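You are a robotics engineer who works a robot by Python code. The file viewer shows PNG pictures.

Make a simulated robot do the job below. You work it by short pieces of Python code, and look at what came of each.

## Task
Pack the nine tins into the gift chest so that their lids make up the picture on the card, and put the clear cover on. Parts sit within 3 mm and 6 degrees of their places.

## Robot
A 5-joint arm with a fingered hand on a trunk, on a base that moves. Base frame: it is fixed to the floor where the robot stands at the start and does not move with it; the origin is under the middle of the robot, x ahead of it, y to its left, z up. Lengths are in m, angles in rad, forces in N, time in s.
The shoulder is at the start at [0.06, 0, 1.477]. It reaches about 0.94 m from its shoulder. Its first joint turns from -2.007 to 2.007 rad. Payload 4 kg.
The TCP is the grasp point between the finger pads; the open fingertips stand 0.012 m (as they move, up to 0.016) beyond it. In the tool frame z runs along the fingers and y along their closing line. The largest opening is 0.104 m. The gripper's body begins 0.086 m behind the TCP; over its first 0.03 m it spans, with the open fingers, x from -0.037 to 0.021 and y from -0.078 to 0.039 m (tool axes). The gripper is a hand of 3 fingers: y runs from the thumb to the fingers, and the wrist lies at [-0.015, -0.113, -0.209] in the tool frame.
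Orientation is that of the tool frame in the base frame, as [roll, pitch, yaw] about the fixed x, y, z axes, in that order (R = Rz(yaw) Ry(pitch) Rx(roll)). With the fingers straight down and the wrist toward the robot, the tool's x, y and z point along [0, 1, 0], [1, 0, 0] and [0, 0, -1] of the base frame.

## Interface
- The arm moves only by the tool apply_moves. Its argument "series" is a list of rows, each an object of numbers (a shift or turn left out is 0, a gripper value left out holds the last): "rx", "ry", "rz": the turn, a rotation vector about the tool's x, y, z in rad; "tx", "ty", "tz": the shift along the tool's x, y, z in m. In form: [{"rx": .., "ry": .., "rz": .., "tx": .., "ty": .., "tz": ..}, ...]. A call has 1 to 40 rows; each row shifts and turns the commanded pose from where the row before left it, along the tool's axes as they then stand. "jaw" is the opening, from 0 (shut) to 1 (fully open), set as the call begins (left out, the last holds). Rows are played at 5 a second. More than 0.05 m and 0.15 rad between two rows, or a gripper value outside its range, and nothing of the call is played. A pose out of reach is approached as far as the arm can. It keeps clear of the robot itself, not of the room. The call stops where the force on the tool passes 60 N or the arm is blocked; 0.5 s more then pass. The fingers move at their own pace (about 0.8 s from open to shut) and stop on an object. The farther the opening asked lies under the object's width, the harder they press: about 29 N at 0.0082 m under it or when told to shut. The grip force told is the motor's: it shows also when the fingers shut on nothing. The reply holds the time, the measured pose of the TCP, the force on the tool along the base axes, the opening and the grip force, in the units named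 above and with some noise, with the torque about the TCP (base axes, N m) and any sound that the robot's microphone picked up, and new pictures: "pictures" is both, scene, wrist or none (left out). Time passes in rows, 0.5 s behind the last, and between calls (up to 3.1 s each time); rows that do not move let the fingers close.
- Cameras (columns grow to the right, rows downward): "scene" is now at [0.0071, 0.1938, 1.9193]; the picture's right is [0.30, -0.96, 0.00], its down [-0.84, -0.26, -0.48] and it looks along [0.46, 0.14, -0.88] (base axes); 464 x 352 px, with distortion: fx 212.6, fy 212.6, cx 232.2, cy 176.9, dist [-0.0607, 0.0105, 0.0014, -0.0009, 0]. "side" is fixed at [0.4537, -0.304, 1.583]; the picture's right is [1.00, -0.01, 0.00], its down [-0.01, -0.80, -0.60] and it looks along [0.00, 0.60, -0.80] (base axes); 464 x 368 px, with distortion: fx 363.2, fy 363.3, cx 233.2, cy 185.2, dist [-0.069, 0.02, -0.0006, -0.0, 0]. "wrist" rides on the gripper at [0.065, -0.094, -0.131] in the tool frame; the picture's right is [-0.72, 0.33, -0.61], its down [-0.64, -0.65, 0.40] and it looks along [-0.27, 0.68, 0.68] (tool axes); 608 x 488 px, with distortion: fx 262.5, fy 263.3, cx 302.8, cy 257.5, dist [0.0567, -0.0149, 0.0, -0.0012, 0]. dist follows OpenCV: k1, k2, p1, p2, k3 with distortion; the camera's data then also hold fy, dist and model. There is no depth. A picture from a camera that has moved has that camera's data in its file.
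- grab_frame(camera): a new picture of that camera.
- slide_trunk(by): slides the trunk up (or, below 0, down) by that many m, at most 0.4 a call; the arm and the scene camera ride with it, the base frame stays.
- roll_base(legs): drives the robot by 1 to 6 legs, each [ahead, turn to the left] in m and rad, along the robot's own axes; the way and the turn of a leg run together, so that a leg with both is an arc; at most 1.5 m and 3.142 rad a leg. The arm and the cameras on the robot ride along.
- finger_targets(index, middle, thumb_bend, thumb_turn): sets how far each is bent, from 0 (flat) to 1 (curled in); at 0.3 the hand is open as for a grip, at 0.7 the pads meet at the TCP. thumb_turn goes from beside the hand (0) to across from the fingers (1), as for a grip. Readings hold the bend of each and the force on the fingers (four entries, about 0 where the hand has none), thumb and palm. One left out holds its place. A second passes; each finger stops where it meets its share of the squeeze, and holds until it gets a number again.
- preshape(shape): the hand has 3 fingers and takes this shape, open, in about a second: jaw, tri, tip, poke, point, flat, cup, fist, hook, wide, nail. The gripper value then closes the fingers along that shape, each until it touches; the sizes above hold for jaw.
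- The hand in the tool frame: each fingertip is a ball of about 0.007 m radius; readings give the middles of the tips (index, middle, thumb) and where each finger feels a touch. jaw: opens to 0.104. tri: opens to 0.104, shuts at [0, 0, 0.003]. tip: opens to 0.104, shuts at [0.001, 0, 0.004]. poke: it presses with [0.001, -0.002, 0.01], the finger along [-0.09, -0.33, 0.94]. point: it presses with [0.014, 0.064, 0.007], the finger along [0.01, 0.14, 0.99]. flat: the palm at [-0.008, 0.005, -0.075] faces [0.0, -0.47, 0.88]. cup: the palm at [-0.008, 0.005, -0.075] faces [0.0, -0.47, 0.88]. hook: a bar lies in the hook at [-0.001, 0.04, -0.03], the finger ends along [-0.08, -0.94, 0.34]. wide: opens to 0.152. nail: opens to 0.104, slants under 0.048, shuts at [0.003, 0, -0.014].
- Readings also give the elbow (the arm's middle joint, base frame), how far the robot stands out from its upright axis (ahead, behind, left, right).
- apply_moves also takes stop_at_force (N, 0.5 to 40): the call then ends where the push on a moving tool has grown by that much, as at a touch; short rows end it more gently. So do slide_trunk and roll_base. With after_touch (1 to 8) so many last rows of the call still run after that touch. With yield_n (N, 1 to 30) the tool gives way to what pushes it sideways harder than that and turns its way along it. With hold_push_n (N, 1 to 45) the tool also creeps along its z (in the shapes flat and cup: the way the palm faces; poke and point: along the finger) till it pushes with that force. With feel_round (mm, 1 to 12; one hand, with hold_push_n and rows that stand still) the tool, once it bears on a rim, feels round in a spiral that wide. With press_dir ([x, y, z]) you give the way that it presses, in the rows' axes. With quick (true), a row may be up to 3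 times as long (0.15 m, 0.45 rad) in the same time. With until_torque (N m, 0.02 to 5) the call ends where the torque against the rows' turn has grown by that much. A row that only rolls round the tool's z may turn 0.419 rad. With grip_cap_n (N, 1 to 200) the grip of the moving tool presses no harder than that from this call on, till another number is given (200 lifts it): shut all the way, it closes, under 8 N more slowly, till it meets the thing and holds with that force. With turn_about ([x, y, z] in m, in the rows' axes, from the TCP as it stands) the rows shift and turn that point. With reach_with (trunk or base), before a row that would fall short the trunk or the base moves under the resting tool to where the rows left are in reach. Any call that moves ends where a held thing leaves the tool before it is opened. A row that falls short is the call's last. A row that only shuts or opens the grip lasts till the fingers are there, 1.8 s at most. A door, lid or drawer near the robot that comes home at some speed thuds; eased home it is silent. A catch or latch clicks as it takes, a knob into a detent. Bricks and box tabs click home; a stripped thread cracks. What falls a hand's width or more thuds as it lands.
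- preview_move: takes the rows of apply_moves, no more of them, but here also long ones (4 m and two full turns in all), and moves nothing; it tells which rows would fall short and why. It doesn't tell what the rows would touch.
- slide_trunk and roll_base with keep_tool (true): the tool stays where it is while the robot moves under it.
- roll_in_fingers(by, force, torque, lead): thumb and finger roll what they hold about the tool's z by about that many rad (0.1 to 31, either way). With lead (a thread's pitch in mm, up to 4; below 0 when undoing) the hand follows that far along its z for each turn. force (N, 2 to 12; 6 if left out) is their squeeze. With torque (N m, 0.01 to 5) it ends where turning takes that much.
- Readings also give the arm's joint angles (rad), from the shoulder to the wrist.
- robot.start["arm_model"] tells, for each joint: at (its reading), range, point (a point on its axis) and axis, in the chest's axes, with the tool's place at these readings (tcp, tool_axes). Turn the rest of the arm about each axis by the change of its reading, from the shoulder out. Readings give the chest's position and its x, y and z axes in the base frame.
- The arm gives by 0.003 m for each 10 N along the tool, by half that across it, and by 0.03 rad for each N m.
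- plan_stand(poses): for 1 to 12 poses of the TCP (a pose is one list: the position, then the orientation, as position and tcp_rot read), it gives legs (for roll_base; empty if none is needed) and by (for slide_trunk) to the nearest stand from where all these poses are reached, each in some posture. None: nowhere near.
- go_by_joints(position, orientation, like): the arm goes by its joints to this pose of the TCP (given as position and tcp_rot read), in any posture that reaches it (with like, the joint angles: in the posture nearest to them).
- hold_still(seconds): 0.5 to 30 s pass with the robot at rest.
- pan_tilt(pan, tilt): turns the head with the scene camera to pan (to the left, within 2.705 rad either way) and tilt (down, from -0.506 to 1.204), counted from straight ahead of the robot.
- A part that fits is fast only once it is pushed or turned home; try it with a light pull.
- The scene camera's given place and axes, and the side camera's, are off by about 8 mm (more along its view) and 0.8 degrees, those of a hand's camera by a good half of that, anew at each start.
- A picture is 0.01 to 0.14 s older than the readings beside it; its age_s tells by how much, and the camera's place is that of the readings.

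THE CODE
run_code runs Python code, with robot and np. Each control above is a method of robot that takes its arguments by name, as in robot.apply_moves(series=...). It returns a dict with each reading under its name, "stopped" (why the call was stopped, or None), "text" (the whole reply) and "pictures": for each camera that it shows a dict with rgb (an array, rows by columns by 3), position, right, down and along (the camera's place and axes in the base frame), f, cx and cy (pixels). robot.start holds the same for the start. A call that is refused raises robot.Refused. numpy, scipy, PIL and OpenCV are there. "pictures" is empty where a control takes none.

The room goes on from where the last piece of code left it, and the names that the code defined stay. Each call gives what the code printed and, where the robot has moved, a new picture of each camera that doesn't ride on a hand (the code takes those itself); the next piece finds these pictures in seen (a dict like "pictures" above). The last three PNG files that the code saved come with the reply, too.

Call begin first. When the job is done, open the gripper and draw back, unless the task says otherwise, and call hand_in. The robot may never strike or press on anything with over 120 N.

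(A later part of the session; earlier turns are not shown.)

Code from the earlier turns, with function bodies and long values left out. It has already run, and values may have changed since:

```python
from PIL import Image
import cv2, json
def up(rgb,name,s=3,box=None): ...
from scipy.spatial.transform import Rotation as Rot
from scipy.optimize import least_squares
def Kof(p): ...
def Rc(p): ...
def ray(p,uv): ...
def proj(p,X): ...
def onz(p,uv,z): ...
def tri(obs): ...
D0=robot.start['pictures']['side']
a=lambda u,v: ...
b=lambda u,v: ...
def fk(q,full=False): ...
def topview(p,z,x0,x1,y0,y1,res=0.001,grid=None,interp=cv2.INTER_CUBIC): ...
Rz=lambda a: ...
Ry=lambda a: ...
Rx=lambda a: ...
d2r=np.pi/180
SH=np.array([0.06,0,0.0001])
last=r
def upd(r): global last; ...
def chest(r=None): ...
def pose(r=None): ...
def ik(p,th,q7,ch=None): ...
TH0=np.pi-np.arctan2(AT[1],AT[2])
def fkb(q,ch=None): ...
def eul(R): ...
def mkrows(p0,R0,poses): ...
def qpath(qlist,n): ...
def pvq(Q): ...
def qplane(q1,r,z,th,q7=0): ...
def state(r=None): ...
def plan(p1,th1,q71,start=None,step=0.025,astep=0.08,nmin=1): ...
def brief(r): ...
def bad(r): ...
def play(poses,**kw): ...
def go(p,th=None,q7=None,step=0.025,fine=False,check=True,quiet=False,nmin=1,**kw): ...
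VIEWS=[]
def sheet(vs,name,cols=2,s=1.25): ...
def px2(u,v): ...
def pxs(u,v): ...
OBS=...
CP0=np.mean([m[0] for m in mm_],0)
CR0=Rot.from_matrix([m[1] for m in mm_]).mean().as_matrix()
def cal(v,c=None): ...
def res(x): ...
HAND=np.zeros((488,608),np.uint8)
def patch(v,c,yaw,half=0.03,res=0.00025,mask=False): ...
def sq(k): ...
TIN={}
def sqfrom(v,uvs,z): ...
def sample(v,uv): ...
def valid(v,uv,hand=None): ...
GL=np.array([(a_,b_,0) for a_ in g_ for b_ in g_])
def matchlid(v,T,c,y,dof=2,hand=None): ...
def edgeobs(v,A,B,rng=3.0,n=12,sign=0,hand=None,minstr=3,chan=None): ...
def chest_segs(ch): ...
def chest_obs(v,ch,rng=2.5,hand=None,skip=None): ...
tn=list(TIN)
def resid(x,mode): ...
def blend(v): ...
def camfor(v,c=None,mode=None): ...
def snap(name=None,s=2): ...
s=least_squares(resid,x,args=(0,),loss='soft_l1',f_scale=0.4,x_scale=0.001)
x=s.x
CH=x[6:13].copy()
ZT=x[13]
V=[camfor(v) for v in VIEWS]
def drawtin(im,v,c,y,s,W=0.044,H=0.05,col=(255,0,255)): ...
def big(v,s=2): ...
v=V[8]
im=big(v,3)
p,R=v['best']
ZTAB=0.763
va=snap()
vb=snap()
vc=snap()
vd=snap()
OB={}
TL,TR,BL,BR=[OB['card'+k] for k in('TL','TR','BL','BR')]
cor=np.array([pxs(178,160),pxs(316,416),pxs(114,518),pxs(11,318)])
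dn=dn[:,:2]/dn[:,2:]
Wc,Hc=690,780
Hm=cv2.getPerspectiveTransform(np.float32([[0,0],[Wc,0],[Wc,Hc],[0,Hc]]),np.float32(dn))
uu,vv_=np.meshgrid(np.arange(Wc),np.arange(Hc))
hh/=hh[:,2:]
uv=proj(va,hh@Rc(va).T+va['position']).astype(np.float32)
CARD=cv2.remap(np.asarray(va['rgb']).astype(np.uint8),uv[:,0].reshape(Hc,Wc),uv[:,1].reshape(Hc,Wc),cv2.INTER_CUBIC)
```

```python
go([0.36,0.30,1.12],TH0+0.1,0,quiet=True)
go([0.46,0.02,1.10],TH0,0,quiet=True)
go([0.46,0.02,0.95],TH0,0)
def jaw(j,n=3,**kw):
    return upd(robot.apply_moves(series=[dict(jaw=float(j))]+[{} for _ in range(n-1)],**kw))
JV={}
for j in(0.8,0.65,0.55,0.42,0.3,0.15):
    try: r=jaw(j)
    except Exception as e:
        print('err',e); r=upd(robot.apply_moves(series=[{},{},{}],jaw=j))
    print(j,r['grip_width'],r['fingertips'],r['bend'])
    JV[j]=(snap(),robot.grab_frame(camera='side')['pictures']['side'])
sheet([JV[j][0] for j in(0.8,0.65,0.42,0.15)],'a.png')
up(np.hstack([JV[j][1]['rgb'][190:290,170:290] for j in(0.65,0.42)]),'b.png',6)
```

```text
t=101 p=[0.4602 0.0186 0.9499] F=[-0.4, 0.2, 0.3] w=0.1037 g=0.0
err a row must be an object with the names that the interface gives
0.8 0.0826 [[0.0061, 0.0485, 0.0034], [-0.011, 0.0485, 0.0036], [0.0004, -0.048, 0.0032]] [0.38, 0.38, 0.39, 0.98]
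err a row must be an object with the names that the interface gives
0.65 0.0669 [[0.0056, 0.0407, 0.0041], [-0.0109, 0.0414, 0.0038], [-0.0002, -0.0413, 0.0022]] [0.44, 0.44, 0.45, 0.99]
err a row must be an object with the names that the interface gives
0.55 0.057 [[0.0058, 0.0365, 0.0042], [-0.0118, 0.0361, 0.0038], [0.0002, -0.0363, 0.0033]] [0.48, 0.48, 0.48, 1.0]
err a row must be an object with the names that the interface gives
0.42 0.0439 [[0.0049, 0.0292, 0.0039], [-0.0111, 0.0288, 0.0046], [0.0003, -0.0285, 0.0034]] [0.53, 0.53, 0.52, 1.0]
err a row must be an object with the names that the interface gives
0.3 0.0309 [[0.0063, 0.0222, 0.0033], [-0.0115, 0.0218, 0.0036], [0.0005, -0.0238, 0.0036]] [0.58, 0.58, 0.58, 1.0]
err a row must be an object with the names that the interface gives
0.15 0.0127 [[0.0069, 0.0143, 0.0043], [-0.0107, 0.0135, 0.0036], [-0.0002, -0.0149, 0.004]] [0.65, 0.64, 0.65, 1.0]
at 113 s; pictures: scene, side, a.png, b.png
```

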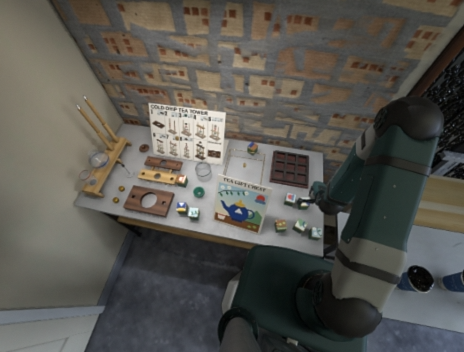

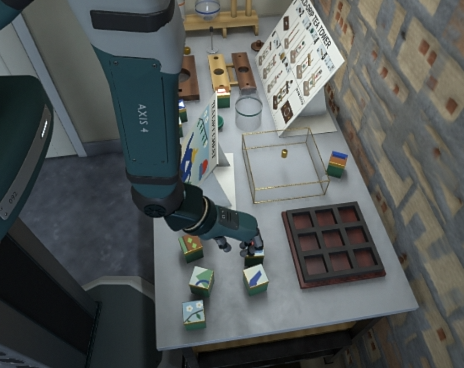

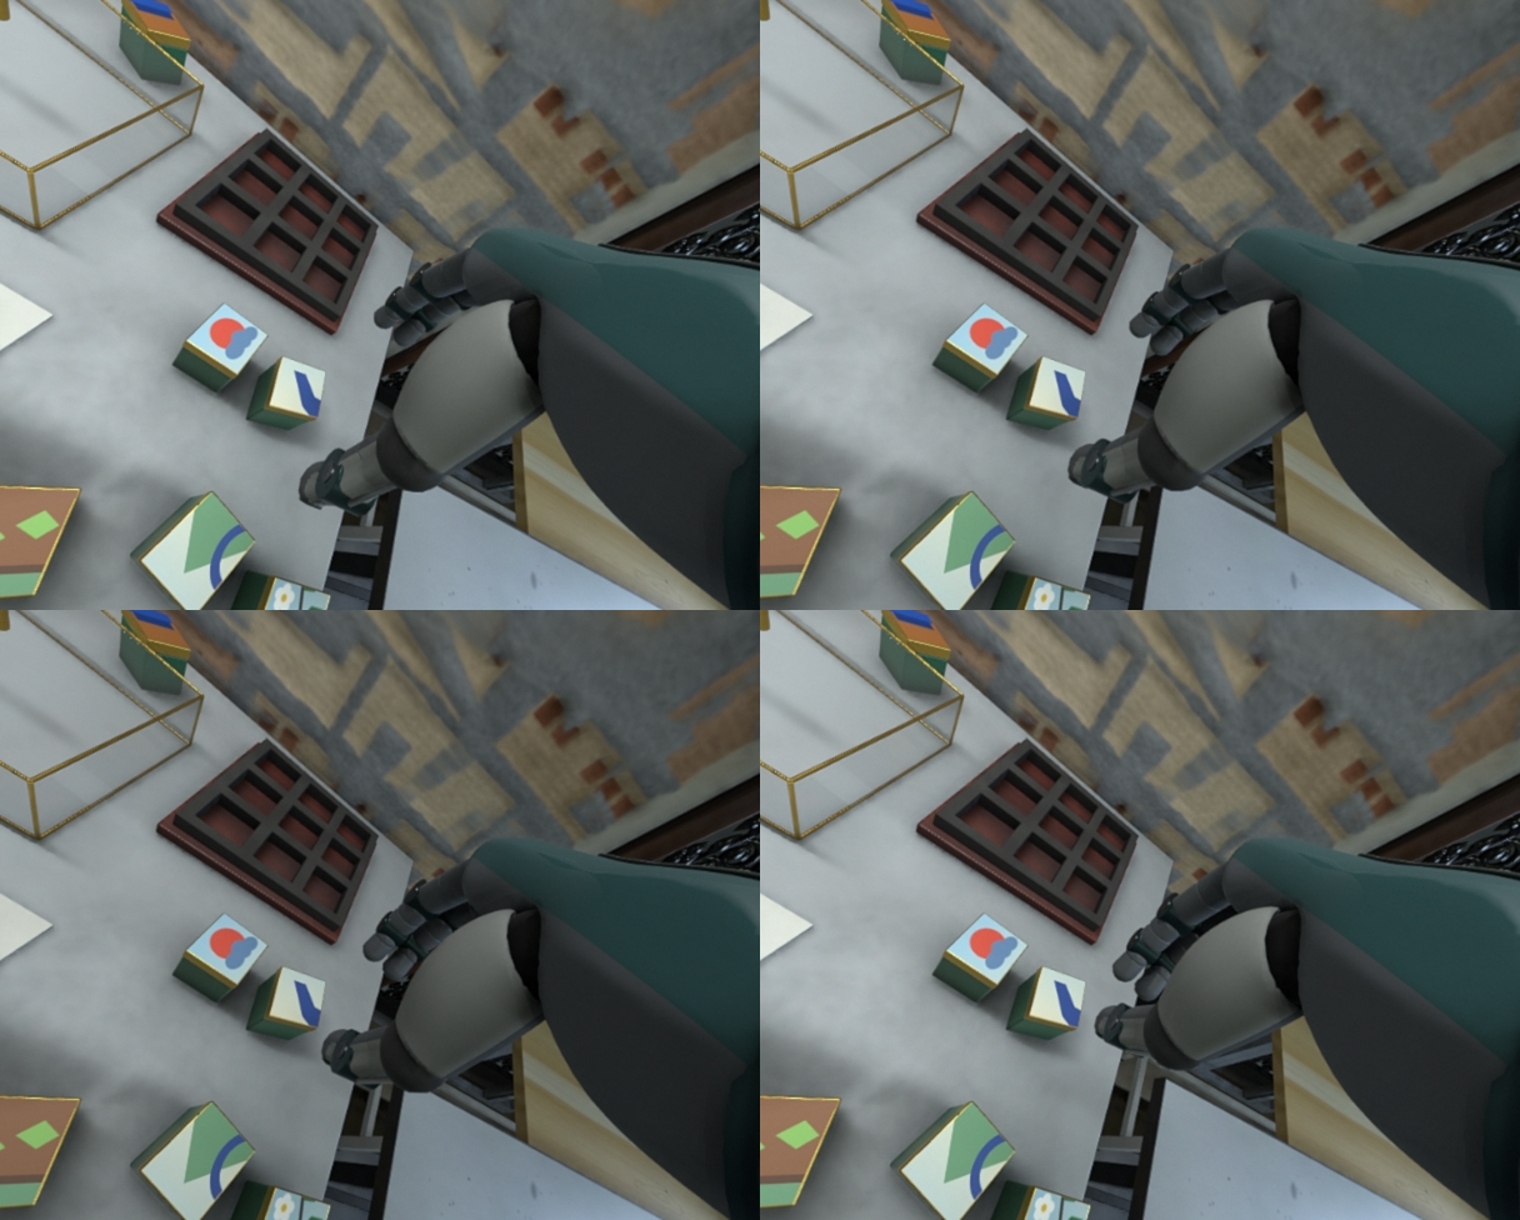

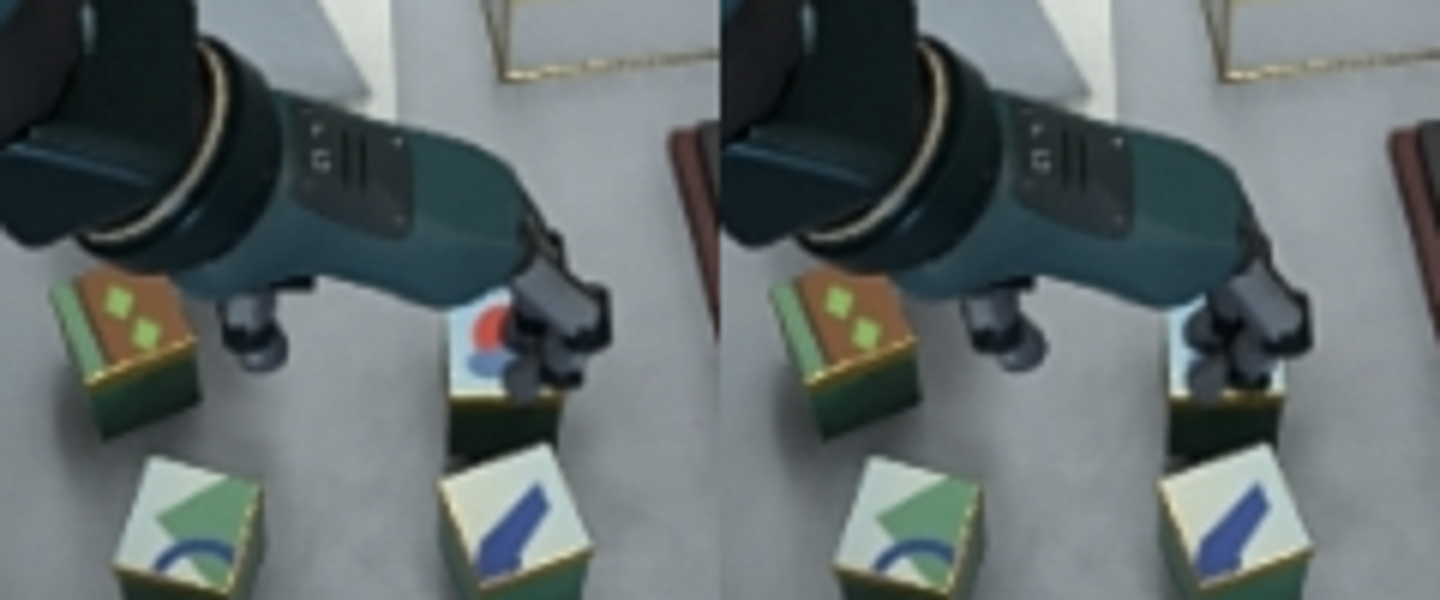

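```python
W_=0.044;H_=0.055
def poly(pts,sc): 
    m=np.zeros((488,608),np.uint8);cv2.fillPoly(m,[(np.array(pts)/sc).astype(np.int32)],1);return m
HANDS=poly([(355,340),(400,285),(480,225),(760,250),(760,610),(715,610),(600,520),(535,420),(440,495),(380,515),(345,515),(295,500),(295,465),(380,425),(385,380),(355,360)],1.25)|HAND*0
def handmask(v):
    y=v['tips'][0][1]
    if y>0.052: return HAND
    return HANDS|(HAND if y>0.045 else 0)
def tin_edges(c,R,cam,W=None,H=None):
    """c: lid centre; returns visible edges (A,B,outward direction,kind) in tin axes"""
    W=W or W_;H=H or H_
    e=R.T@(cam-c);h=W/2;E=[]
    N=[np.array([1,0,0.]),np.array([0,1,0.]),np.array([-1,0,0.]),np.array([0,-1,0.])]
    vis=[(e@n-h)/np.linalg.norm(e) for n in N]
    for k in range(4):
        n=N[k];t=N[(k+1)%4]
        for a_,b_ in((-0.85,-0.05),(0.05,0.85)):
            if vis[k]<-0.02 or vis[k]>0.08: E.append((n,t,a_,b_,0,'sil' if vis[k]<0 else 'in'))
            if vis[k]>0.2: E.append((n,t,a_,b_,-1,'bot'))
    return E
def edge3(ed,c,R,W,H,m):
    n,t,a_,b_,z,kind=ed;h=W/2-m.get(kind,0)
    return c+R@(n*h+t*a_*W/2+[0,0,z*H]),c+R@(n*h+t*b_*W/2+[0,0,z*H])
MARG={'in':0.0006,'sil':0.0003,'bot':0.0}
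def tin_obs(v,c,R,rng=3,bot=True):
    out=[];hm=handmask(v)
    for ed in tin_edges(c,R,v['position']):
        if ed[5]=='bot' and not bot: continue
        A,B=edge3(ed,c,R,W_,H_,MARG)
        o=edgeobs(v,A,B,rng,hand=hm,minstr=12)
        if o: out.append((ed,o[0],o[1]))
    return out
def fit_tin(vs,c,y,rngs=(5,3,2),bot=False):
    x=np.r_[c[:2],y];z=c[2]
    for rng in rngs:
        ob=[tin_obs(v,np.r_[x[:2],z],Rz(x[2]),rng,bot) for v in vs]
        def f(x_):
            out=[]
            for v,o in zip(vs,ob):
                if not o: continue
                M=np.array([np.mean(edge3(e[0],np.r_[x_[:2],z],Rz(x_[2]),W_,H_,MARG),0) for e in o])
                out.append(((proj(v,M)-np.array([e[1] for e in o]))*np.array([e[2] for e in o])).sum(1))
            return np.concatenate(out+[(x_-x)*[30,30,1]])
        s=least_squares(f,x,loss='cauchy',f_scale=0.5,x_scale=[0.001,0.001,0.03]);x=s.x
    return np.r_[x[:2],z],x[2],sum(len(o) for o in ob),float(np.median(abs(s.fun[:-3]))) if len(s.fun)>3 else 9
V=[camfor(v) for v in VIEWS]
UP={'sun':91.8,'spout':21.3,'hill':166.6,'leaf':203,'flow':97.4}
T={n:[TIN[n][0].copy(),UP[n]*d2r] for n in UP}
T.update(top=[np.array([0.2715,0.511,ZT]),195*d2r],mid=[np.array([0.278,0.579,ZT]),199*d2r],cup=[np.array([0.4175,0.652,ZT]),-83*d2r],bot=[np.array([0.7485,0.360,ZT]),70*d2r])
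use={'sun':[0,1,4,6,7,8],'spout':[0,1,4,6,7,8],'hill':[0,5,6],'leaf':[0,5,7],'flow':[5,6],'top':[11,12],'mid':[11,12],'cup':[9,11],'bot':[9,10]}
TEM={};ims=[]
for n in T:
    c,y,k,e=fit_tin([V[i] for i in use[n]],*T[n]);T[n]=[c,y]
    print(n,c,round(y/d2r,1),k,round(e,2))
    iv={'sun':1,'spout':1,'hill':6,'leaf':5,'flow':5,'top':11,'mid':11,'cup':11,'bot':10}[n]
    c1,y1,k,e=fit_tin([V[iv]],c,y,(3,2));print('    ref',(c1-c)*1000,round((y1-y)/d2r,1),k,round(e,2))
    TEM[n]=sample(V[iv],proj(V[iv],GL@Rz(y1).T+c1))
    im=patch(V[iv],c1,y1,0.0305,0.00025).copy();cv2.rectangle(im,(34,34),(209,209),(255,0,255),1);ims.append((n,im))
LAY=[['flow','top','sun'],['spout','mid','hill'],['cup','bot','leaf']]
dd=dict(ims);M=np.vstack([np.hstack([dd[n] for n in row]) for row in LAY])
Image.fromarray(np.hstack([M,cv2.resize(CARD[115:755,17:662],M.shape[:2])])).save('a.png')
```

```text
sun [0.5036 0.0852 0.8176] 92.2 44 0.34
    ref [ 0.3294 -0.1494  0.    ] -0.3 6 0.21
spout [0.5056 0.0158 0.8176] 20.4 44 0.3
    ref [ 0.274  -0.1942  0.    ] 0.0 8 0.16
hill [0.3855 0.0107 0.8176] 165.8 16 0.31
    ref [0.2597 0.1235 0.    ] 0.1 6 0.35
leaf [0.3533 0.0974 0.8176] 202.2 16 0.61
    ref [ 0.5522 -0.9753  0.    ] 2.6 6 0.24
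flow [ 0.3712 -0.0652  0.8176] 97.5 11 0.35
    ref [-0.0174 -1.2305  0.    ] 1.0 6 0.12
top [0.2715 0.5118 0.8176] 194.8 16 0.19
    ref [-0.069  -0.4004  0.    ] -0.0 8 0.17
mid [0.2766 0.5789 0.8176] 203.8 14 0.52
    ref [-0.7363 -0.3832  0.    ] -3.0 6 0.31
cup [0.4183 0.6516 0.8176] -85.4 15 0.32
    ref [-0.4908  1.5501  0.    ] -2.6 6 0.3
bot [0.7507 0.3595 0.8176] 67.5 16 0.44
    ref [-0.3374  0.6023  0.    ] -2.1 8 0.42
at 113 s; pictures: a.png
```

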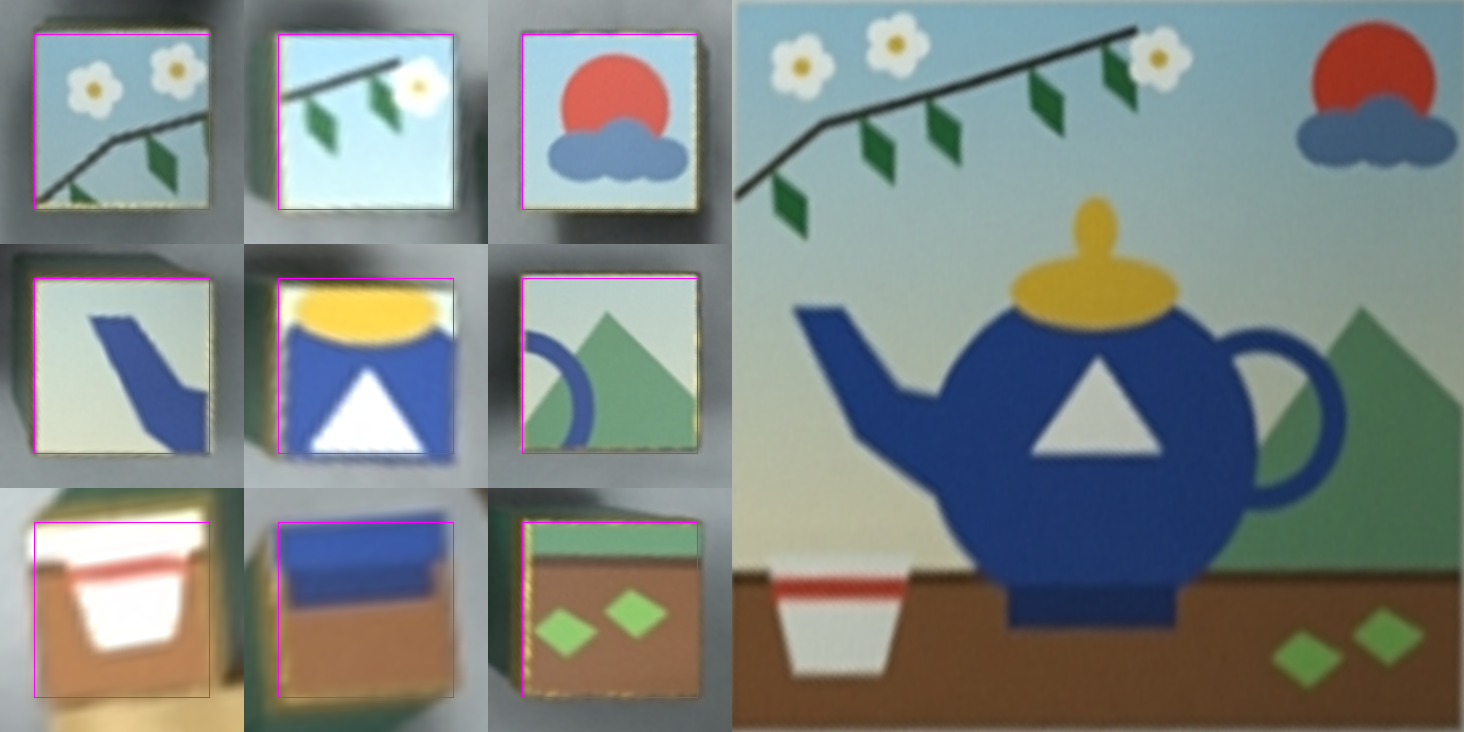

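```python
GC=np.array([-0.0015,0,0.0037])
def box(c,R,h): return (np.array(c,float),np.array(R,float),np.array(h,float))
def slab(BL,BR,TL,th=0.004):
    BL,BR,TL=map(np.array,(BL,BR,TL));u=BR-BL;w=TL-BL;w=w-u*(w@u)/(u@u);n=np.cross(u,w);n/=np.linalg.norm(n)
    return box(BL+u/2+w/2,np.c_[u/np.linalg.norm(u),w/np.linalg.norm(w),n],[np.linalg.norm(u)/2,np.linalg.norm(w)/2,th])
TY=8.5*d2r
FIX={'card':slab([0.277,0.42,0.763],[0.289,0.178,0.763],[0.413,0.425,1.001]),
 'cardleg':box([0.39,0.30,0.82],Rz(0.045),[0.06,0.095,0.06]),
 'big':slab([0.541,0.92,0.763],[0.600,0.495,0.763],[0.675,0.935,1.04]),
 'bigleg':box([0.69,0.73,0.83],Rz(TY),[0.08,0.2,0.07]),
 'cover':box([0.596,0.360,0.794],Rz(TY),[0.102,0.102,0.031]),'knob':box([0.596,0.360,0.835],np.eye(3),[0.009,0.009,0.012]),
 'jar':box([0.50,0.555,0.81],np.eye(3),[0.042,0.042,0.047]),'funnel':box([0.392,0.543,0.775],np.eye(3),[0.03,0.03,0.012]),
 'wood1':box([0.272,0.77,0.773],Rz(TY),[0.068,0.112,0.01]),'wood2':box([0.43,0.80,0.775],Rz(TY),[0.08,0.115,0.012]),
 'wall':box([0.882+0.1,-0.04,1.2],Rz(TY),[0.095,2,1]),'table':box([0.50,0.55,0.743],Rz(TY),[0.29,0.64,0.02]),
 'chest':box([CH[0],CH[1],0.778],Rz(CH[3]),[0.103,0.103,0.015])}
def obstacles(ex=()):
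    O=dict(FIX)
    for n,(c,y) in T.items(): O[n]=box(c-[0,0,H_/2],Rz(y),[W_/2,W_/2,H_/2])
    return {k:v for k,v in O.items() if k not in ex}
def hand_spheres(op):
    y=op/2+0.007;S=[]
    for x_ in(0.006,-0.011): S+=[(x_,y,0.004,0.007),(x_,y+0.005,-0.006,0.008),(x_,y+0.011,-0.018,0.009),(x_,y/2+0.03,-0.045,0.011),(x_,0.04,-0.07,0.012),(x_,0.025,-0.09,0.015)]
    S+=[(0,-y,0.003,0.008),(0,-y-0.005,-0.006,0.009),(0,-y-0.009,-0.017,0.011),(0.003,-y/2-0.025,-0.04,0.012),(0.005,-0.035,-0.075,0.02),(-0.008,-0.01,-0.105,0.033),(-0.012,-0.05,-0.13,0.04),(-0.015,-0.085,-0.17,0.045),(-0.015,-0.113,-0.209,0.06),(0.065,-0.094,-0.131,0.035)]
    return np.array(S)
def clearance(p,R,q,op=0.07,ex=(),extra=None,ch=None):
    S=hand_spheres(op);P=S[:,:3]@R.T+p;rad=S[:,3]
    pts=fkb(q,ch)[2];fa=np.array([pts[3]+(pts[2]-pts[3])*s for s in(0.15,0.3,0.5,0.7,1.0)])
    P=np.vstack([P,fa]);rad=np.r_[rad,[0.055,0.055,0.06,0.065,0.08]]
    if extra is not None: P=np.vstack([P,extra[:,:3]@R.T+p]);rad=np.r_[rad,extra[:,3]]
    best=(9,None,None)
    for k,(c,Rb,h) in obstacles(ex).items():
        d=np.abs((P-c)@Rb)-h;d=np.linalg.norm(np.maximum(d,0),axis=1)+np.minimum(d.max(1),0)-rad
        i=int(np.argmin(d))
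        if d[i]<best[0]: best=(round(float(d[i]),4),k,i)
    return best
def solve_pose(pt_tool,pt_world,cost,x0,ch=None):
    """put the tool-frame point at a place; choose pitch and roll that minimise cost(R)"""
    def mk(x):
        p=np.array(pt_world,float)
        for _ in range(6):
            q,R,ok=ik(p,x[0],x[1],ch);p=pt_world-R@pt_tool
        q,R,ok=ik(p,x[0],x[1],ch);return p,R,q,ok
    s=least_squares(lambda x:cost(mk(x)[1]),x0)
    p,R,q,ok=mk(s.x)
    return dict(p=p,R=R,q=q,ok=ok,th=s.x[0],q7=s.x[1],err=s.fun)
wrap=lambda a:(a+np.pi)%(2*np.pi)-np.pi
def azim(p,ch=None):
    cp,cR=ch or chest();sh=cp+cR@SH;return np.arctan2(p[1]-sh[1],p[0]-sh[0])
def grasp(c,phi,s=0.0,depth=0.010,ch=None):
    """closing line towards azimuth phi, dipping by s towards the fingers; the higher tip is depth under the lid"""
    yd=np.array([np.cos(phi)*np.cos(s),np.sin(phi)*np.cos(s),-np.sin(s)])
    g=np.array(c)-[0,0,depth+0.029*abs(np.tan(s))]
    d=wrap(phi-azim(c,ch))
    x0=[TH0+s,d*1.2] if abs(d)<np.pi/2 else [2*np.pi-TH0-s,np.sign(wrap(d+np.pi))*-np.pi+wrap(d+np.pi)*1.2]
    best=None
    for xx in(x0,[x0[0],-x0[1]]):
        o=solve_pose(GC,g,lambda R:R[:,1]-yd,xx,ch);o['t']=np.arcsin(o['R'][2,0]/np.cos(s))
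        sc=np.linalg.norm(o['err'])+(o['R'][2,2]>0)+(abs(o['q7'])>3.0)*0.1
        if best is None or sc<best[0]-1e-6: best=(sc,o)
    return best[1]
def putdown(G,xy,yaw,z=None,x0=None,wy=5,ch=None):
    """G=(c,R) tin in tool frame (lid centre). Bottom centre over xy with this yaw, least tilt; lowest corner at z"""
    z=ZTAB if z is None else z
    cb=G[0]+G[1]@[0,0,-H_]
    def cost(R):
        Rt=R@G[1];e=Rot.from_matrix(Rt@Rz(-yaw)).as_rotvec();return e*[1,1,wy]
    o=solve_pose(cb,np.r_[xy,z],cost,x0,ch)
    Rt=o['R']@G[1];up_=(abs(Rt[2,0])+abs(Rt[2,1]))*W_/2
    o=solve_pose(cb,np.r_[xy,z+up_],cost,[o['th'],o['q7']],ch)
    Rt=o['R']@G[1];o['tilt']=np.arccos(Rt[2,2]);o['tiltxy']=Rt[2,:2];o['Rt']=Rt;o['yawerr']=o['err'][2]/wy
    return o
def inhand(c,y,p,R): return (R.T@(c-p),R.T@Rz(y))
for n in('sun','spout','hill','leaf','flow'):
    c,y=T[n]
    for k in range(4):
        phi=y+k*np.pi/2
        if abs(wrap(2*(phi-azim(c))))>1.9: continue
        for s_ in(0,12,20):
            g=grasp(c,phi,s_*d2r)
            print(n,'phi %.0f s %d: th %.0f q7 %.0f t %.0f ok %s err %.3f'%(wrap(phi)/d2r,s_,g['th']/d2r,g['q7']/d2r,g['t']/d2r,g['ok'],np.linalg.norm(g['err'])),clearance(g['p'],g['R'],g['q'],0.07,(n,)))
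```

```text
sun phi -178 s 0: th 218 q7 -165 t 9 ok True err 0.000 (0.0358, 'table', 6)
sun phi -178 s 12: th 206 q7 -166 t 6 ok True err 0.000 (0.0214, 'table', 6)
sun phi -178 s 20: th 197 q7 -166 t 4 ok True err 0.000 (0.0117, 'table', 6)
sun phi 2 s 0: th 143 q7 8 t 5 ok True err 0.000 (0.0125, 'card', 21)
sun phi 2 s 12: th 155 q7 8 t 3 ok True err 0.000 (0.0171, 'card', 21)
sun phi 2 s 20: th 163 q7 7 t 2 ok True err 0.000 (0.012, 'table', 6)
spout phi 20 s 0: th 141 q7 -23 t -14 ok True err 0.000 (0.0224, 'sun', 1)
spout phi 20 s 12: th 153 q7 -22 t -10 ok True err 0.000 (0.0211, 'table', 0)
spout phi 20 s 20: th 162 q7 -22 t -7 ok True err 0.000 (0.0115, 'table', 0)
spout phi -160 s 0: th 219 q7 156 t -15 ok True err 0.000 (0.0321, 'sun', 12)
spout phi -160 s 12: th 207 q7 157 t -10 ok True err 0.000 (0.0211, 'table', 0)
spout phi -160 s 20: th 198 q7 158 t -7 ok True err 0.000 (0.0115, 'table', 0)
hill phi 166 s 0: th 220 q7 -153 t 17 ok True err 0.000 (0.0222, 'leaf', 8)
hill phi 166 s 12: th 207 q7 -154 t 12 ok True err 0.000 (0.0205, 'table', 6)
hill phi 166 s 20: th 198 q7 -155 t 8 ok True err 0.000 (0.0111, 'table', 6)
hill phi -14 s 0: th 142 q7 15 t 9 ok True err 0.000 (0.0358, 'table', 6)
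hill phi -14 s 12: th 154 q7 15 t 7 ok True err 0.000 (0.0213, 'table', 6)
hill phi -14 s 20: th 163 q7 14 t 5 ok True err 0.000 (0.0117, 'table', 6)
leaf phi -158 s 0: th 217 q7 -182 t -1 ok False err 0.000 (-0.0106, 'card', 20)
leaf phi -158 s 12: th 205 q7 -182 t -1 ok False err 0.000 (0.0013, 'card', 20)
leaf phi -158 s 20: th 197 q7 -182 t -1 ok False err 0.000 (0.0123, 'table', 0)
leaf phi 22 s 0: th 143 q7 -7 t -4 ok True err 0.000 (0.0368, 'table', 0)
leaf phi 22 s 12: th 155 q7 -7 t -3 ok True err 0.000 (0.022, 'table', 0)
leaf phi 22 s 20: th 163 q7 -6 t -2 ok True err 0.000 (0.0121, 'table', 0)
flow phi -173 s 0: th 220 q7 155 t -16 ok True err 0.000 (0.0353, 'table', 0)
flow phi -173 s 12: th 207 q7 155 t -11 ok True err 0.000 (0.021, 'table', 0)
flow phi -173 s 20: th 198 q7 157 t -8 ok True err 0.000 (0.0115, 'table', 0)
flow phi 7 s 0: th 141 q7 -24 t -15 ok True err 0.000 (0.0283, 'hill', 2)
flow phi 7 s 12: th 153 q7 -23 t -10 ok True err 0.000 (0.0211, 'table', 0)
flow phi 7 s 20: th 162 q7 -22 t -7 ok True err 0.000 (0.0115, 'table', 0)
at 113 s; pictures: none, as the robot has not moved
```

```python
def jaw(j,n=1,**kw): return upd(robot.apply_moves(series=[{} for _ in range(n)],jaw=float(j),**kw))
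def pathclear(p1,th1,q71,op,ex=(),extra=None,start=None):
    p0,th0,q70=start or state();best=(9,)
    for s in np.linspace(0,1,25):
        p=p0+(np.array(p1)-p0)*s;q,R,ok=ik(p,th0+(th1-th0)*s,q70+(q71-q70)*s)
        if not ok: return (-9,'ik',round(s,2),q)
        c=clearance(p,R,q,op,ex,extra)+(round(s,2),)
        if c[0]<best[0]: best=c
    return best
HELD=None
def tinspheres(G):
    g=[(a_*0.018,b_*0.018,z,0.004) for a_ in(-1,0,1) for b_ in(-1,0,1) for z in(-0.004,-0.0275,-0.051)]
    g=np.array(g);g[:,:3]=g[:,:3]@G[1].T+G[0];return g
def sgo(p,th=None,q7=None,ex=(),need=0.004,held=True,**kw):
    _,t0,r0=state();th=t0 if th is None else th;q7=r0 if q7 is None else q7
    extra=tinspheres(HELD[1]) if HELD and held else None
    c=pathclear(p,th,q7,last['grip_width'],tuple(ex)+((HELD[0],) if HELD else ()),extra)
    if c[0]<need: raise RuntimeError('clearance %s'%(c,))
    return go(p,th,q7,**kw)
def bestpose():
    p,R=pose();pf,Rf,_=fkb(np.array(last['joint angles']))
    return (p+pf)/2,Rot.from_matrix([R,Rf]).mean().as_matrix()
def drawbox(im,v,c,R,s,col=(255,0,255)):
    for z in(0,-H_):
        P=(np.array([(1,1,0),(1,-1,0),(-1,-1,0),(-1,1,0)])*W_/2+[0,0,z])@R.T+c
        cv2.polylines(im,[(((proj(v,P)+.5)*s-.5)*16).astype(np.int32)],True,col,1,cv2.LINE_AA,4)
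def crop(v,boxes=(),s=3,box=(190,190,430,430)):
    im=big(v,s)
    for c,R in boxes: drawbox(im,v,c,R,s)
    return im[box[1]*s:box[3]*s,box[0]*s:box[2]*s]
n='sun';c,y=T[n]
g=grasp(c,y-np.pi/2,18*d2r,0.010);print(g)
jaw(0.7)
sgo(g['p']+[0,0,0.07],g['th'],g['q7'],fine=True);v1=snap()
print(fit_tin([v1],c,y))
sgo(g['p'],ex=(n,),step=0.01,stop_at_force=6,fine=True);v2=snap()
Image.fromarray(np.hstack([crop(v,[(c,Rz(y))]) for v in(v1,v2)])).save('a.png')
```

```text
{'p': array([0.5047, 0.0866, 0.8017]), 'R': array([[-0.0244,  0.9504, -0.3102],
       [ 0.9988,  0.0365,  0.0333],
       [ 0.043 , -0.309 , -0.9501]]), 'q': array([-0.1494,  1.2942,  0.    ,  1.7541,  0.    , -0.2407,  0.1322]), 'ok': True, 'th': np.float64(2.8075092686330665), 'q7': np.float64(0.1321745927101533), 'err': array([ 0.,  0., -0.]), 't': np.float64(0.045233393835036814)}
t=117 p=[0.5047 0.0859 0.8717] F=[-0.6, 0.2, -0.2] w=0.0720 g=0.0
(array([0.5036, 0.0836, 0.8176]), np.float64(1.6228000193816616), 1, 8.112653017697648e-06)
t=123 p=[0.5062 0.086  0.8018] F=[-0.6, 0.1, 0.5] w=0.0720 g=0.0
at 123 s; pictures: scene, side, a.png
```

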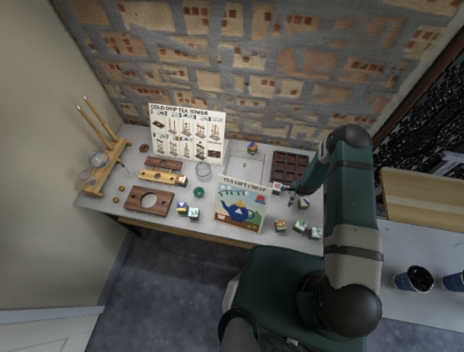

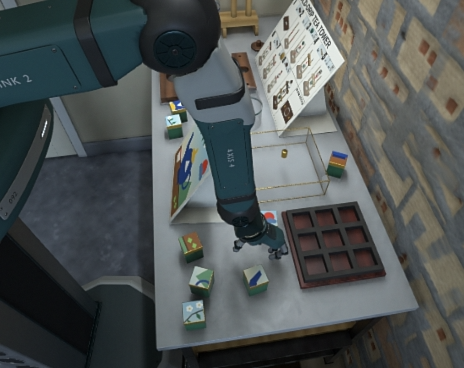

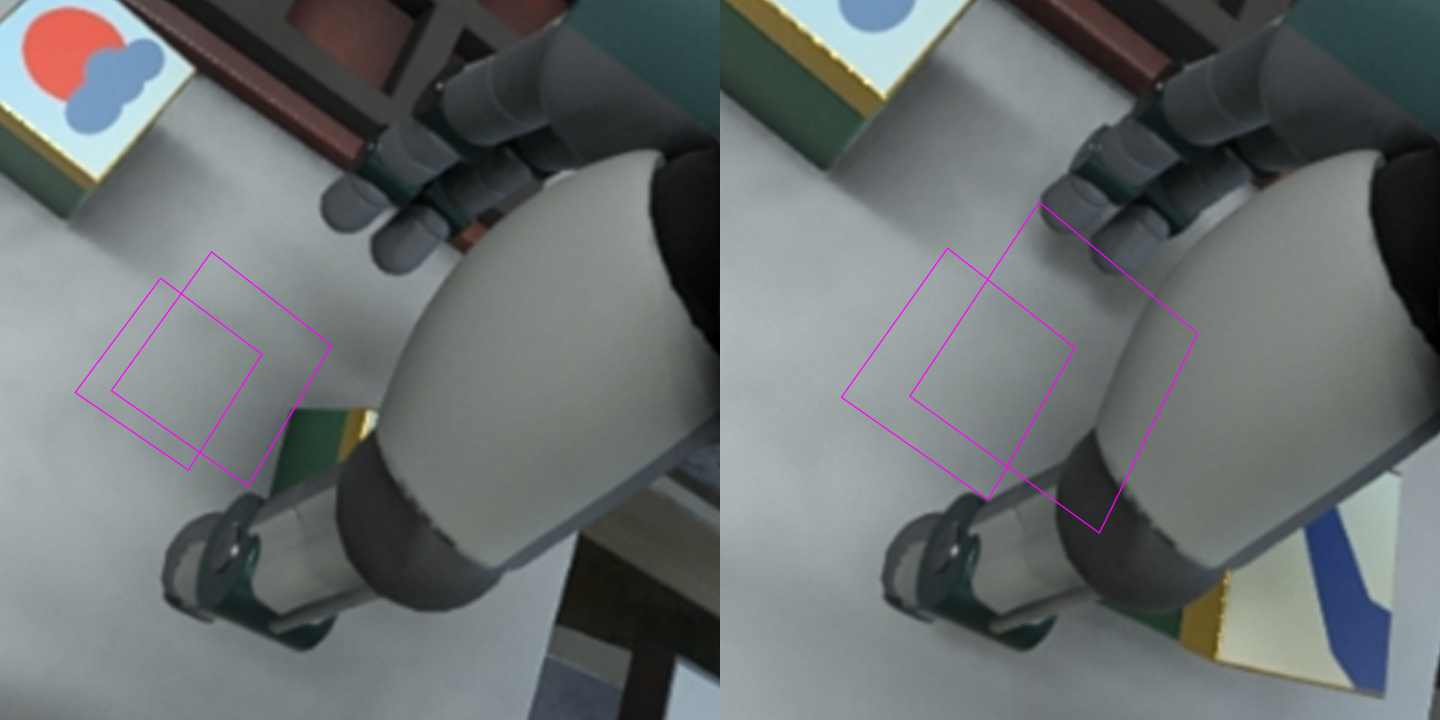

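```python
print(last['text'])
go([0.505,0.06,0.90],TH0+0.3,0.1,step=0.015)
go([0.52,0.03,0.97],TH0+0.35,0,fine=True);v3=snap()
im=topview(v3,ZT,0.3,0.85,-0.12,0.4,0.0006,0.05)
Image.fromarray(im).save('a.png')
sheet([v1,v2],'b.png')
sd=robot.grab_frame(camera='side')['pictures']['side']
up(np.hstack([D0['rgb'][60:350,140:420],sd['rgb'][60:350,140:420]]),'c.png',2.5)
```

```text
time_s: 123.1
position: [0.5063, 0.086, 0.8018]
tcp_rot: [-2.829, -0.043, 1.596]
force: [0.3, -0.7, 0.0]
mean force: [0.58, -0.06, 0.36]
torque: [-0.02, 0.02, -0.02]
grip_width: 0.072
gripper_force: 0.0
shape: jaw
bend: [0.42, 0.42, 0.42, 0.99]
finger forces: [0.0, 0.0, 0.0, 0.0, 0.0, 0.0]
fingertips: [[0.0055, 0.0435, 0.0039], [-0.0115, 0.0423, 0.0037], [0.0002, -0.0454, 0.004]]
joint angles: [-0.148, 1.297, 0.0, 1.751, 0.0, -0.243, 0.131]
elbow: [0.3918, 0.0489, 1.3806]
trunk travel left (down, up): [-0.84, 0.15]
robot x, y, heading: [-0.0039, 0.0026, -0.003]
stands out: [0.586, 0.286, 0.326, 0.326]
chest position: [-0.0003, -0.0002, 1.3277]
chest axes: [[1.0, 0.0, 0.0], [0.0, 1.0, -0.0001], [0.0, 0.0001, 1.0]]
head pan, tilt: [0.351, 1.049]
t=125 p=[0.5056 0.0614 0.8991] F=[-0.2, -0.3, 0.1] w=0.0720 g=0.1
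t=128 p=[0.52   0.0295 0.9706] F=[0.0, 0.0, 0.6] w=0.0720 g=0.1
at 129 s; pictures: scene, side, a.png, b.png, c.png
```

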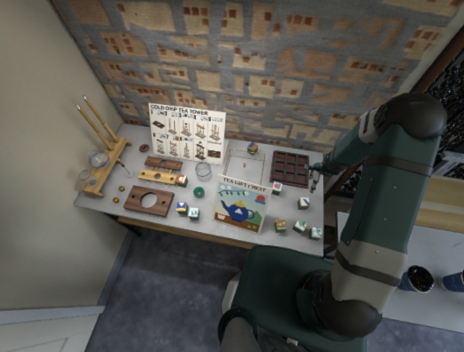

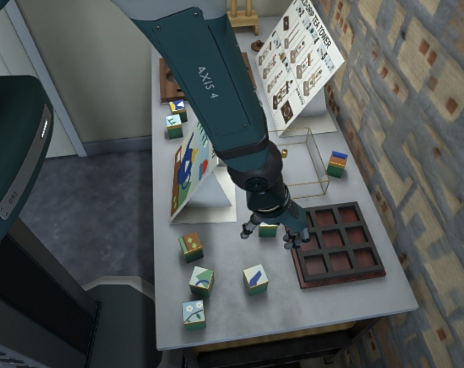

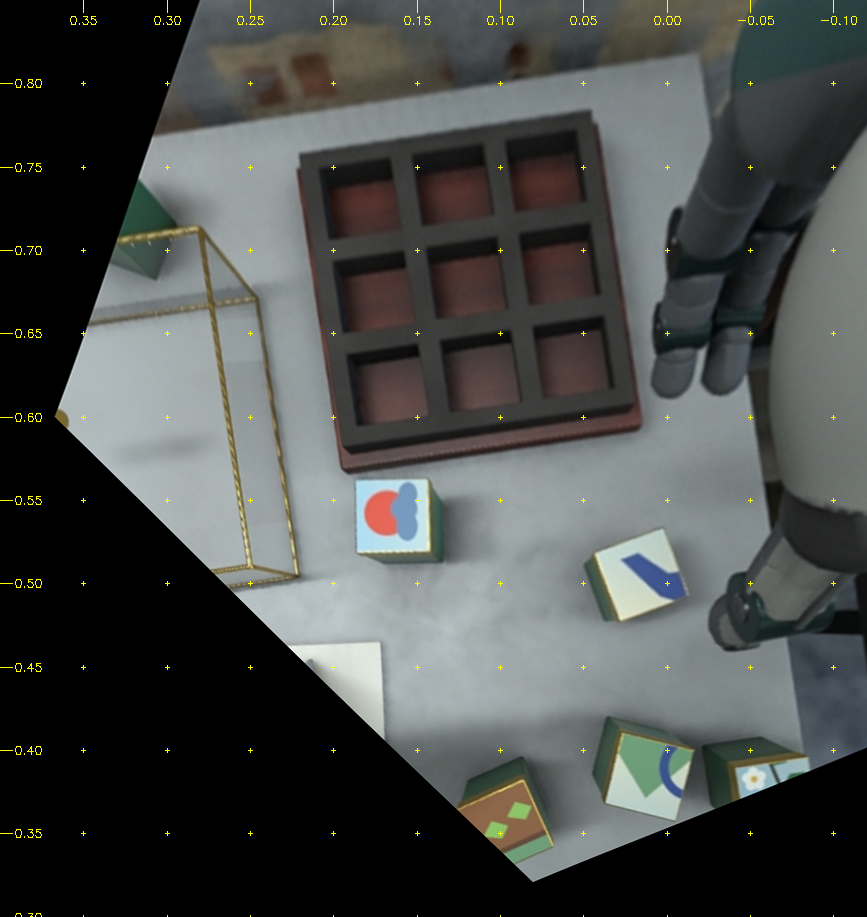

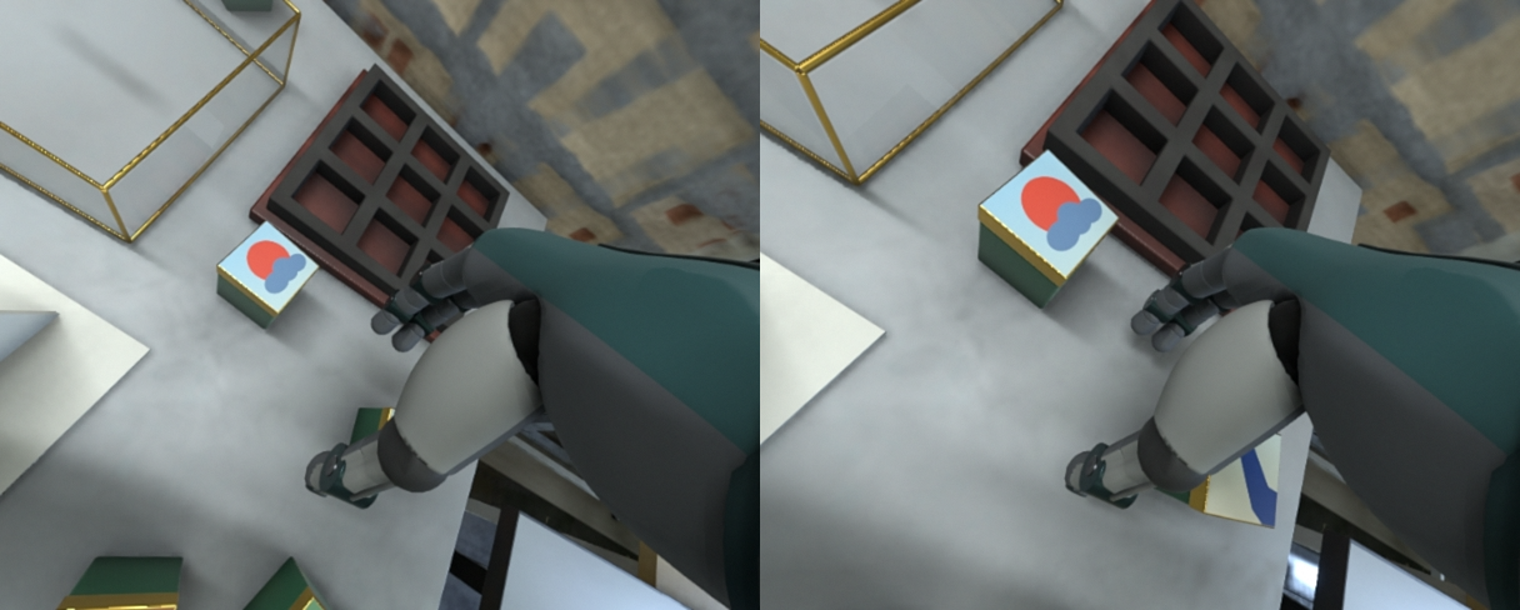

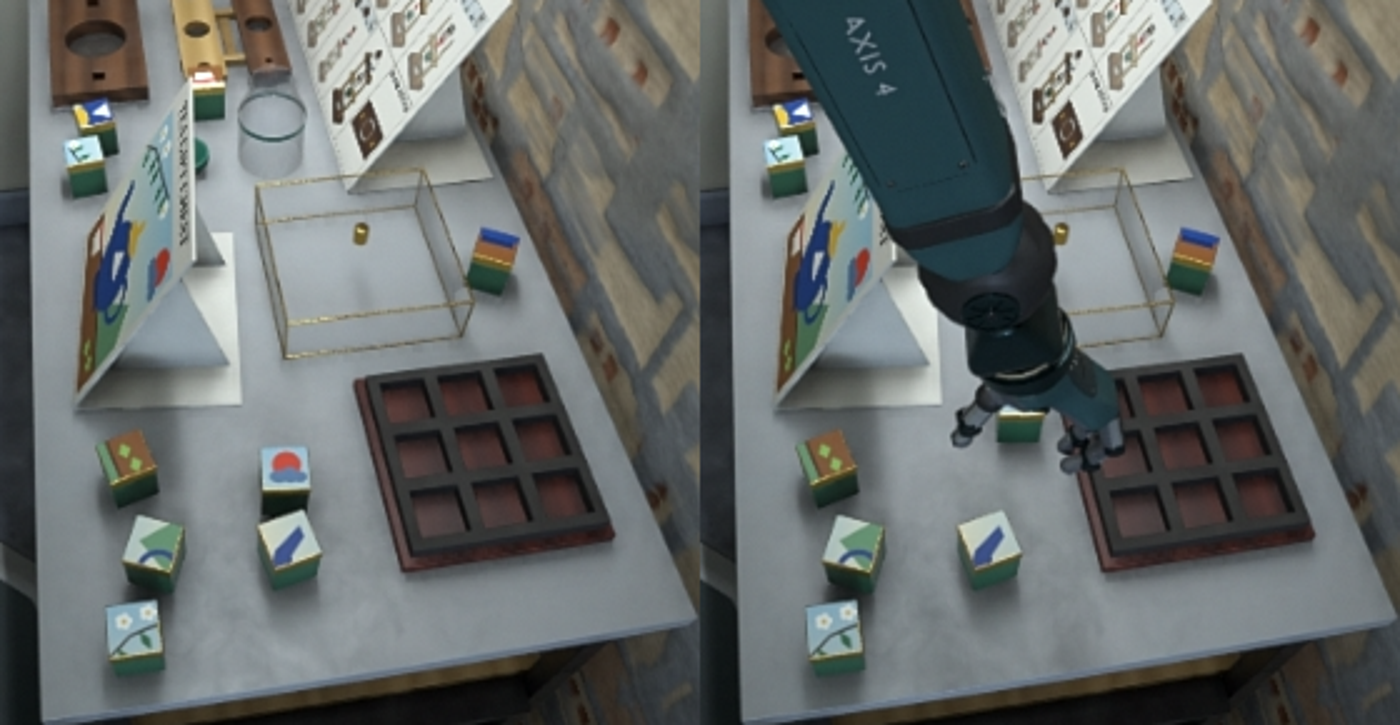

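```python
def temimg(n): return np.ascontiguousarray(TEM[n].reshape(56,56,3)[::-1,::-1].astype(np.float32))
def refine(v,n,c,y):
    for _ in range(2):
        m=matchlid(v,TEM[n],c,y,3,handmask(v))
        if m is None: return None
        c=c+np.r_[m[0][:2],0]*0.001;y=y+m[0][2]*0.05
    return c,y,m[1],m[2]
def locate(v,n,c0,y0=None,span=0.04,yspan=30):
    res=0.037/55;t=temimg(n);best=(-9,)
    ys=np.arange(0,360,5)*d2r if y0 is None else y0+np.arange(-yspan,yspan+1,5)*d2r
    for y in ys:
        im=patch(v,c0,y,span+0.02,res).astype(np.float32)
        s=cv2.matchTemplate(im,t,cv2.TM_CCOEFF_NORMED);s=np.nan_to_num(s)
        k=np.unravel_index(np.argmax(s),s.shape)
        if s[k]>best[0]:
            N=im.shape[0];off=-(np.array(k)+27.5-(N-1)/2)*res
            best=(float(s[k]),c0+Rz(y)@np.r_[off,0],y)
    r=refine(v,n,best[1],best[2])
    if r is None: return None
    return r[0],r[1],round(best[0],2),round(r[2],2),round(r[3],1)
def show(l): return None if l is None else (l[0],round(wrap(l[1])/d2r,1))+tuple(l[2:])
for v in(v1,v2,v3): print(show(locate(v,'sun',np.array([0.54,0.165,ZT]),np.pi/2)))
for n in('spout','hill'): print(n,show(locate(v3,n,*T[n])),T[n])
l=locate(v3,'sun',np.array([0.54,0.165,ZT]),np.pi/2);T['sun']=[l[0],l[1]]
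n='sun';c,y=T[n]
for phi in(y-np.pi/2,y+np.pi/2):
  for s_ in(12,18,22):
    g=grasp(c,phi,s_*d2r)
    print('phi %.0f s %d: th %.0f q7 %.0f t %.0f ok %s'%(wrap(phi)/d2r,s_,g['th']/d2r,g['q7']/d2r,g['t']/d2r,g['ok']),clearance(g['p'],g['R'],g['q'],0.07,(n,'table')))
    G=inhand(c,y,g['p'],g['R'])
    xy=np.array([0.50,0.09]);yaw=azim(xy)-1.9*d2r+3.9*d2r
    for x0 in([np.pi,g['q7']+1.4],[np.pi,g['q7']-1.4],[np.pi,g['q7']+1.4-2*np.pi]):
        o=putdown(G,xy,yaw,x0=x0);print('     put: th %.0f q7 %.0f tilt %.1f yawerr %.1f ok %s'%(o['th']/d2r,o['q7']/d2r,o['tilt']/d2r,o['yawerr']/d2r,o['ok']),o['tiltxy'],clearance(o['p'],o['R'],o['q'],0.085,(n,)))
```

```text
(array([0.5416, 0.1651, 0.8176]), np.float64(91.0), 0.99, np.float64(1.0), np.float64(3.1))
(array([0.5416, 0.1651, 0.8176]), np.float64(91.0), 0.99, np.float64(1.0), np.float64(4.9))
(array([0.5412, 0.1648, 0.8176]), np.float64(91.0), 1.0, np.float64(1.0), np.float64(3.2))
spout (array([0.5059, 0.0156, 0.8176]), np.float64(20.4), 0.99, np.float64(1.0), np.float64(3.8)) [array([0.5056, 0.0158, 0.8176]), np.float64(0.3552450220434463)]
hill (array([0.3851, 0.0104, 0.8176]), np.float64(165.9), 0.99, np.float64(1.0), np.float64(2.2)) [array([0.3855, 0.0107, 0.8176]), np.float64(2.893374013911043)]
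phi 1 s 12: th 154 q7 19 t 8 ok True (-0.0009, 'chest', 7)
     put: th 170 q7 86 tilt 24.0 yawerr 0.2 ok True [0.0497 0.4043] (-0.0283, 'spout', 8)
     put: th 170 q7 86 tilt 24.0 yawerr 0.2 ok True [0.0497 0.4043] (-0.0283, 'spout', 8)
     put: th 170 q7 -274 tilt 24.0 yawerr 0.2 ok False [0.0497 0.4043] (-0.0283, 'spout', 8)
phi 1 s 18: th 160 q7 18 t 6 ok True (-0.0074, 'chest', 1)
     put: th 173 q7 86 tilt 18.3 yawerr 0.1 ok True [0.0394 0.3109] (-0.0294, 'spout', 8)
     put: th 173 q7 86 tilt 18.3 yawerr 0.1 ok True [0.0394 0.3109] (-0.0294, 'spout', 8)
     put: th 173 q7 -274 tilt 18.3 yawerr 0.1 ok False [0.0394 0.3109] (-0.0294, 'spout', 8)
phi 1 s 22: th 164 q7 18 t 5 ok True (-0.0076, 'chest', 1)
     put: th 174 q7 85 tilt 14.4 yawerr 0.1 ok True [0.0316 0.2469] (-0.0268, 'spout', 8)
     put: th 174 q7 85 tilt 14.4 yawerr 0.1 ok True [0.0316 0.2469] (-0.0268, 'spout', 8)
     put: th 174 q7 -275 tilt 14.4 yawerr 0.1 ok False [0.0316 0.2469] (-0.0268, 'spout', 8)
phi -179 s 12: th 207 q7 -154 t 12 ok True (0.0118, 'chest', 12)
     put: th 187 q7 -79 tilt 26.2 yawerr 0.1 ok True [ 0.0461 -0.4391] (0.0067, 'table', 6)
     put: th 187 q7 -79 tilt 26.2 yawerr 0.1 ok True [ 0.0461 -0.4391] (0.0067, 'table', 6)
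     put: th 187 q7 -439 tilt 26.2 yawerr 0.1 ok False [ 0.0461 -0.4391] (0.0067, 'table', 6)
phi -179 s 18: th 201 q7 -155 t 9 ok True (0.0131, 'chest', 12)
     put: th 186 q7 -81 tilt 19.8 yawerr 0.1 ok True [ 0.0288 -0.3373] (0.0031, 'table', 6)
     put: th 186 q7 -81 tilt 19.8 yawerr 0.1 ok True [ 0.0288 -0.3373] (0.0031, 'table', 6)
     put: th 186 q7 -441 tilt 19.8 yawerr 0.1 ok False [ 0.0288 -0.3373] (0.0031, 'table', 6)
phi -179 s 22: th 196 q7 -155 t 7 ok True (0.0139, 'chest', 12)
     put: th 185 q7 -82 tilt 15.6 yawerr 0.0 ok True [ 0.0198 -0.2674] (0.0002, 'table', 6)
     put: th 185 q7 -82 tilt 15.6 yawerr 0.0 ok True [ 0.0198 -0.2674] (0.0002, 'table', 6)
     put: th 185 q7 -442 tilt 15.6 yawerr 0.0 ok False [ 0.0198 -0.2674] (0.0002, 'table', 6)
at 129 s; pictures: none, as the robot has not moved
```

```python
def relook(n,v,span=0.03,tol=0.9):
    l=locate(v,n,T[n][0],T[n][1],span,15)
    print('  seen',n,show(l),'moved mm',None if l is None else np.round((l[0]-T[n][0])[:2]*1000,1))
    if l is None or l[2]<tol*l[3]**2 or l[4]>14: raise RuntimeError('tin not found')
    T[n]=[l[0],T[n][1]+wrap(l[1]-T[n][1])]
n='sun';c,y=T[n]
g=grasp(c,y+np.pi/2,20*d2r,0.009)
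sgo([0.52,0.08,0.96],g['th'],g['q7'])
sgo(g['p']+[0,0,0.07],g['th'],g['q7']);v1=snap()
relook(n,v1);c,y=T[n]
g=grasp(c,y+np.pi/2,20*d2r,0.009)
sgo(g['p']+[0,0,0.045],g['th'],g['q7'],fine=True)
sgo(g['p'],g['th'],g['q7'],ex=(n,),step=0.01,stop_at_force=6,fine=True);v2=snap()
print(show(refine(v2,n,c,y)))
Image.fromarray(np.hstack([crop(v,[(c,Rz(y))]) for v in(v1,v2)])).save('a.png')
```

```text
t=136 p=[0.5201 0.0806 0.9585] F=[0.0, 0.1, -0.3] w=0.0720 g=0.1
t=138 p=[0.5396 0.166  0.8723] F=[-0.3, 0.0, 0.3] w=0.0720 g=0.0
  seen sun (array([0.5412, 0.1647, 0.8176]), np.float64(90.9), 0.99, np.float64(1.0), np.float64(2.7)) moved mm [-0.  -0.1]
t=141 p=[0.5405 0.1643 0.8464] F=[0.6, -0.1, 0.1] w=0.0720 g=0.1
t=146 p=[0.5392 0.1637 0.8013] F=[-0.1, 0.6, -0.8] w=0.0720 g=0.1
None
at 146 s; pictures: scene, side, a.png
```

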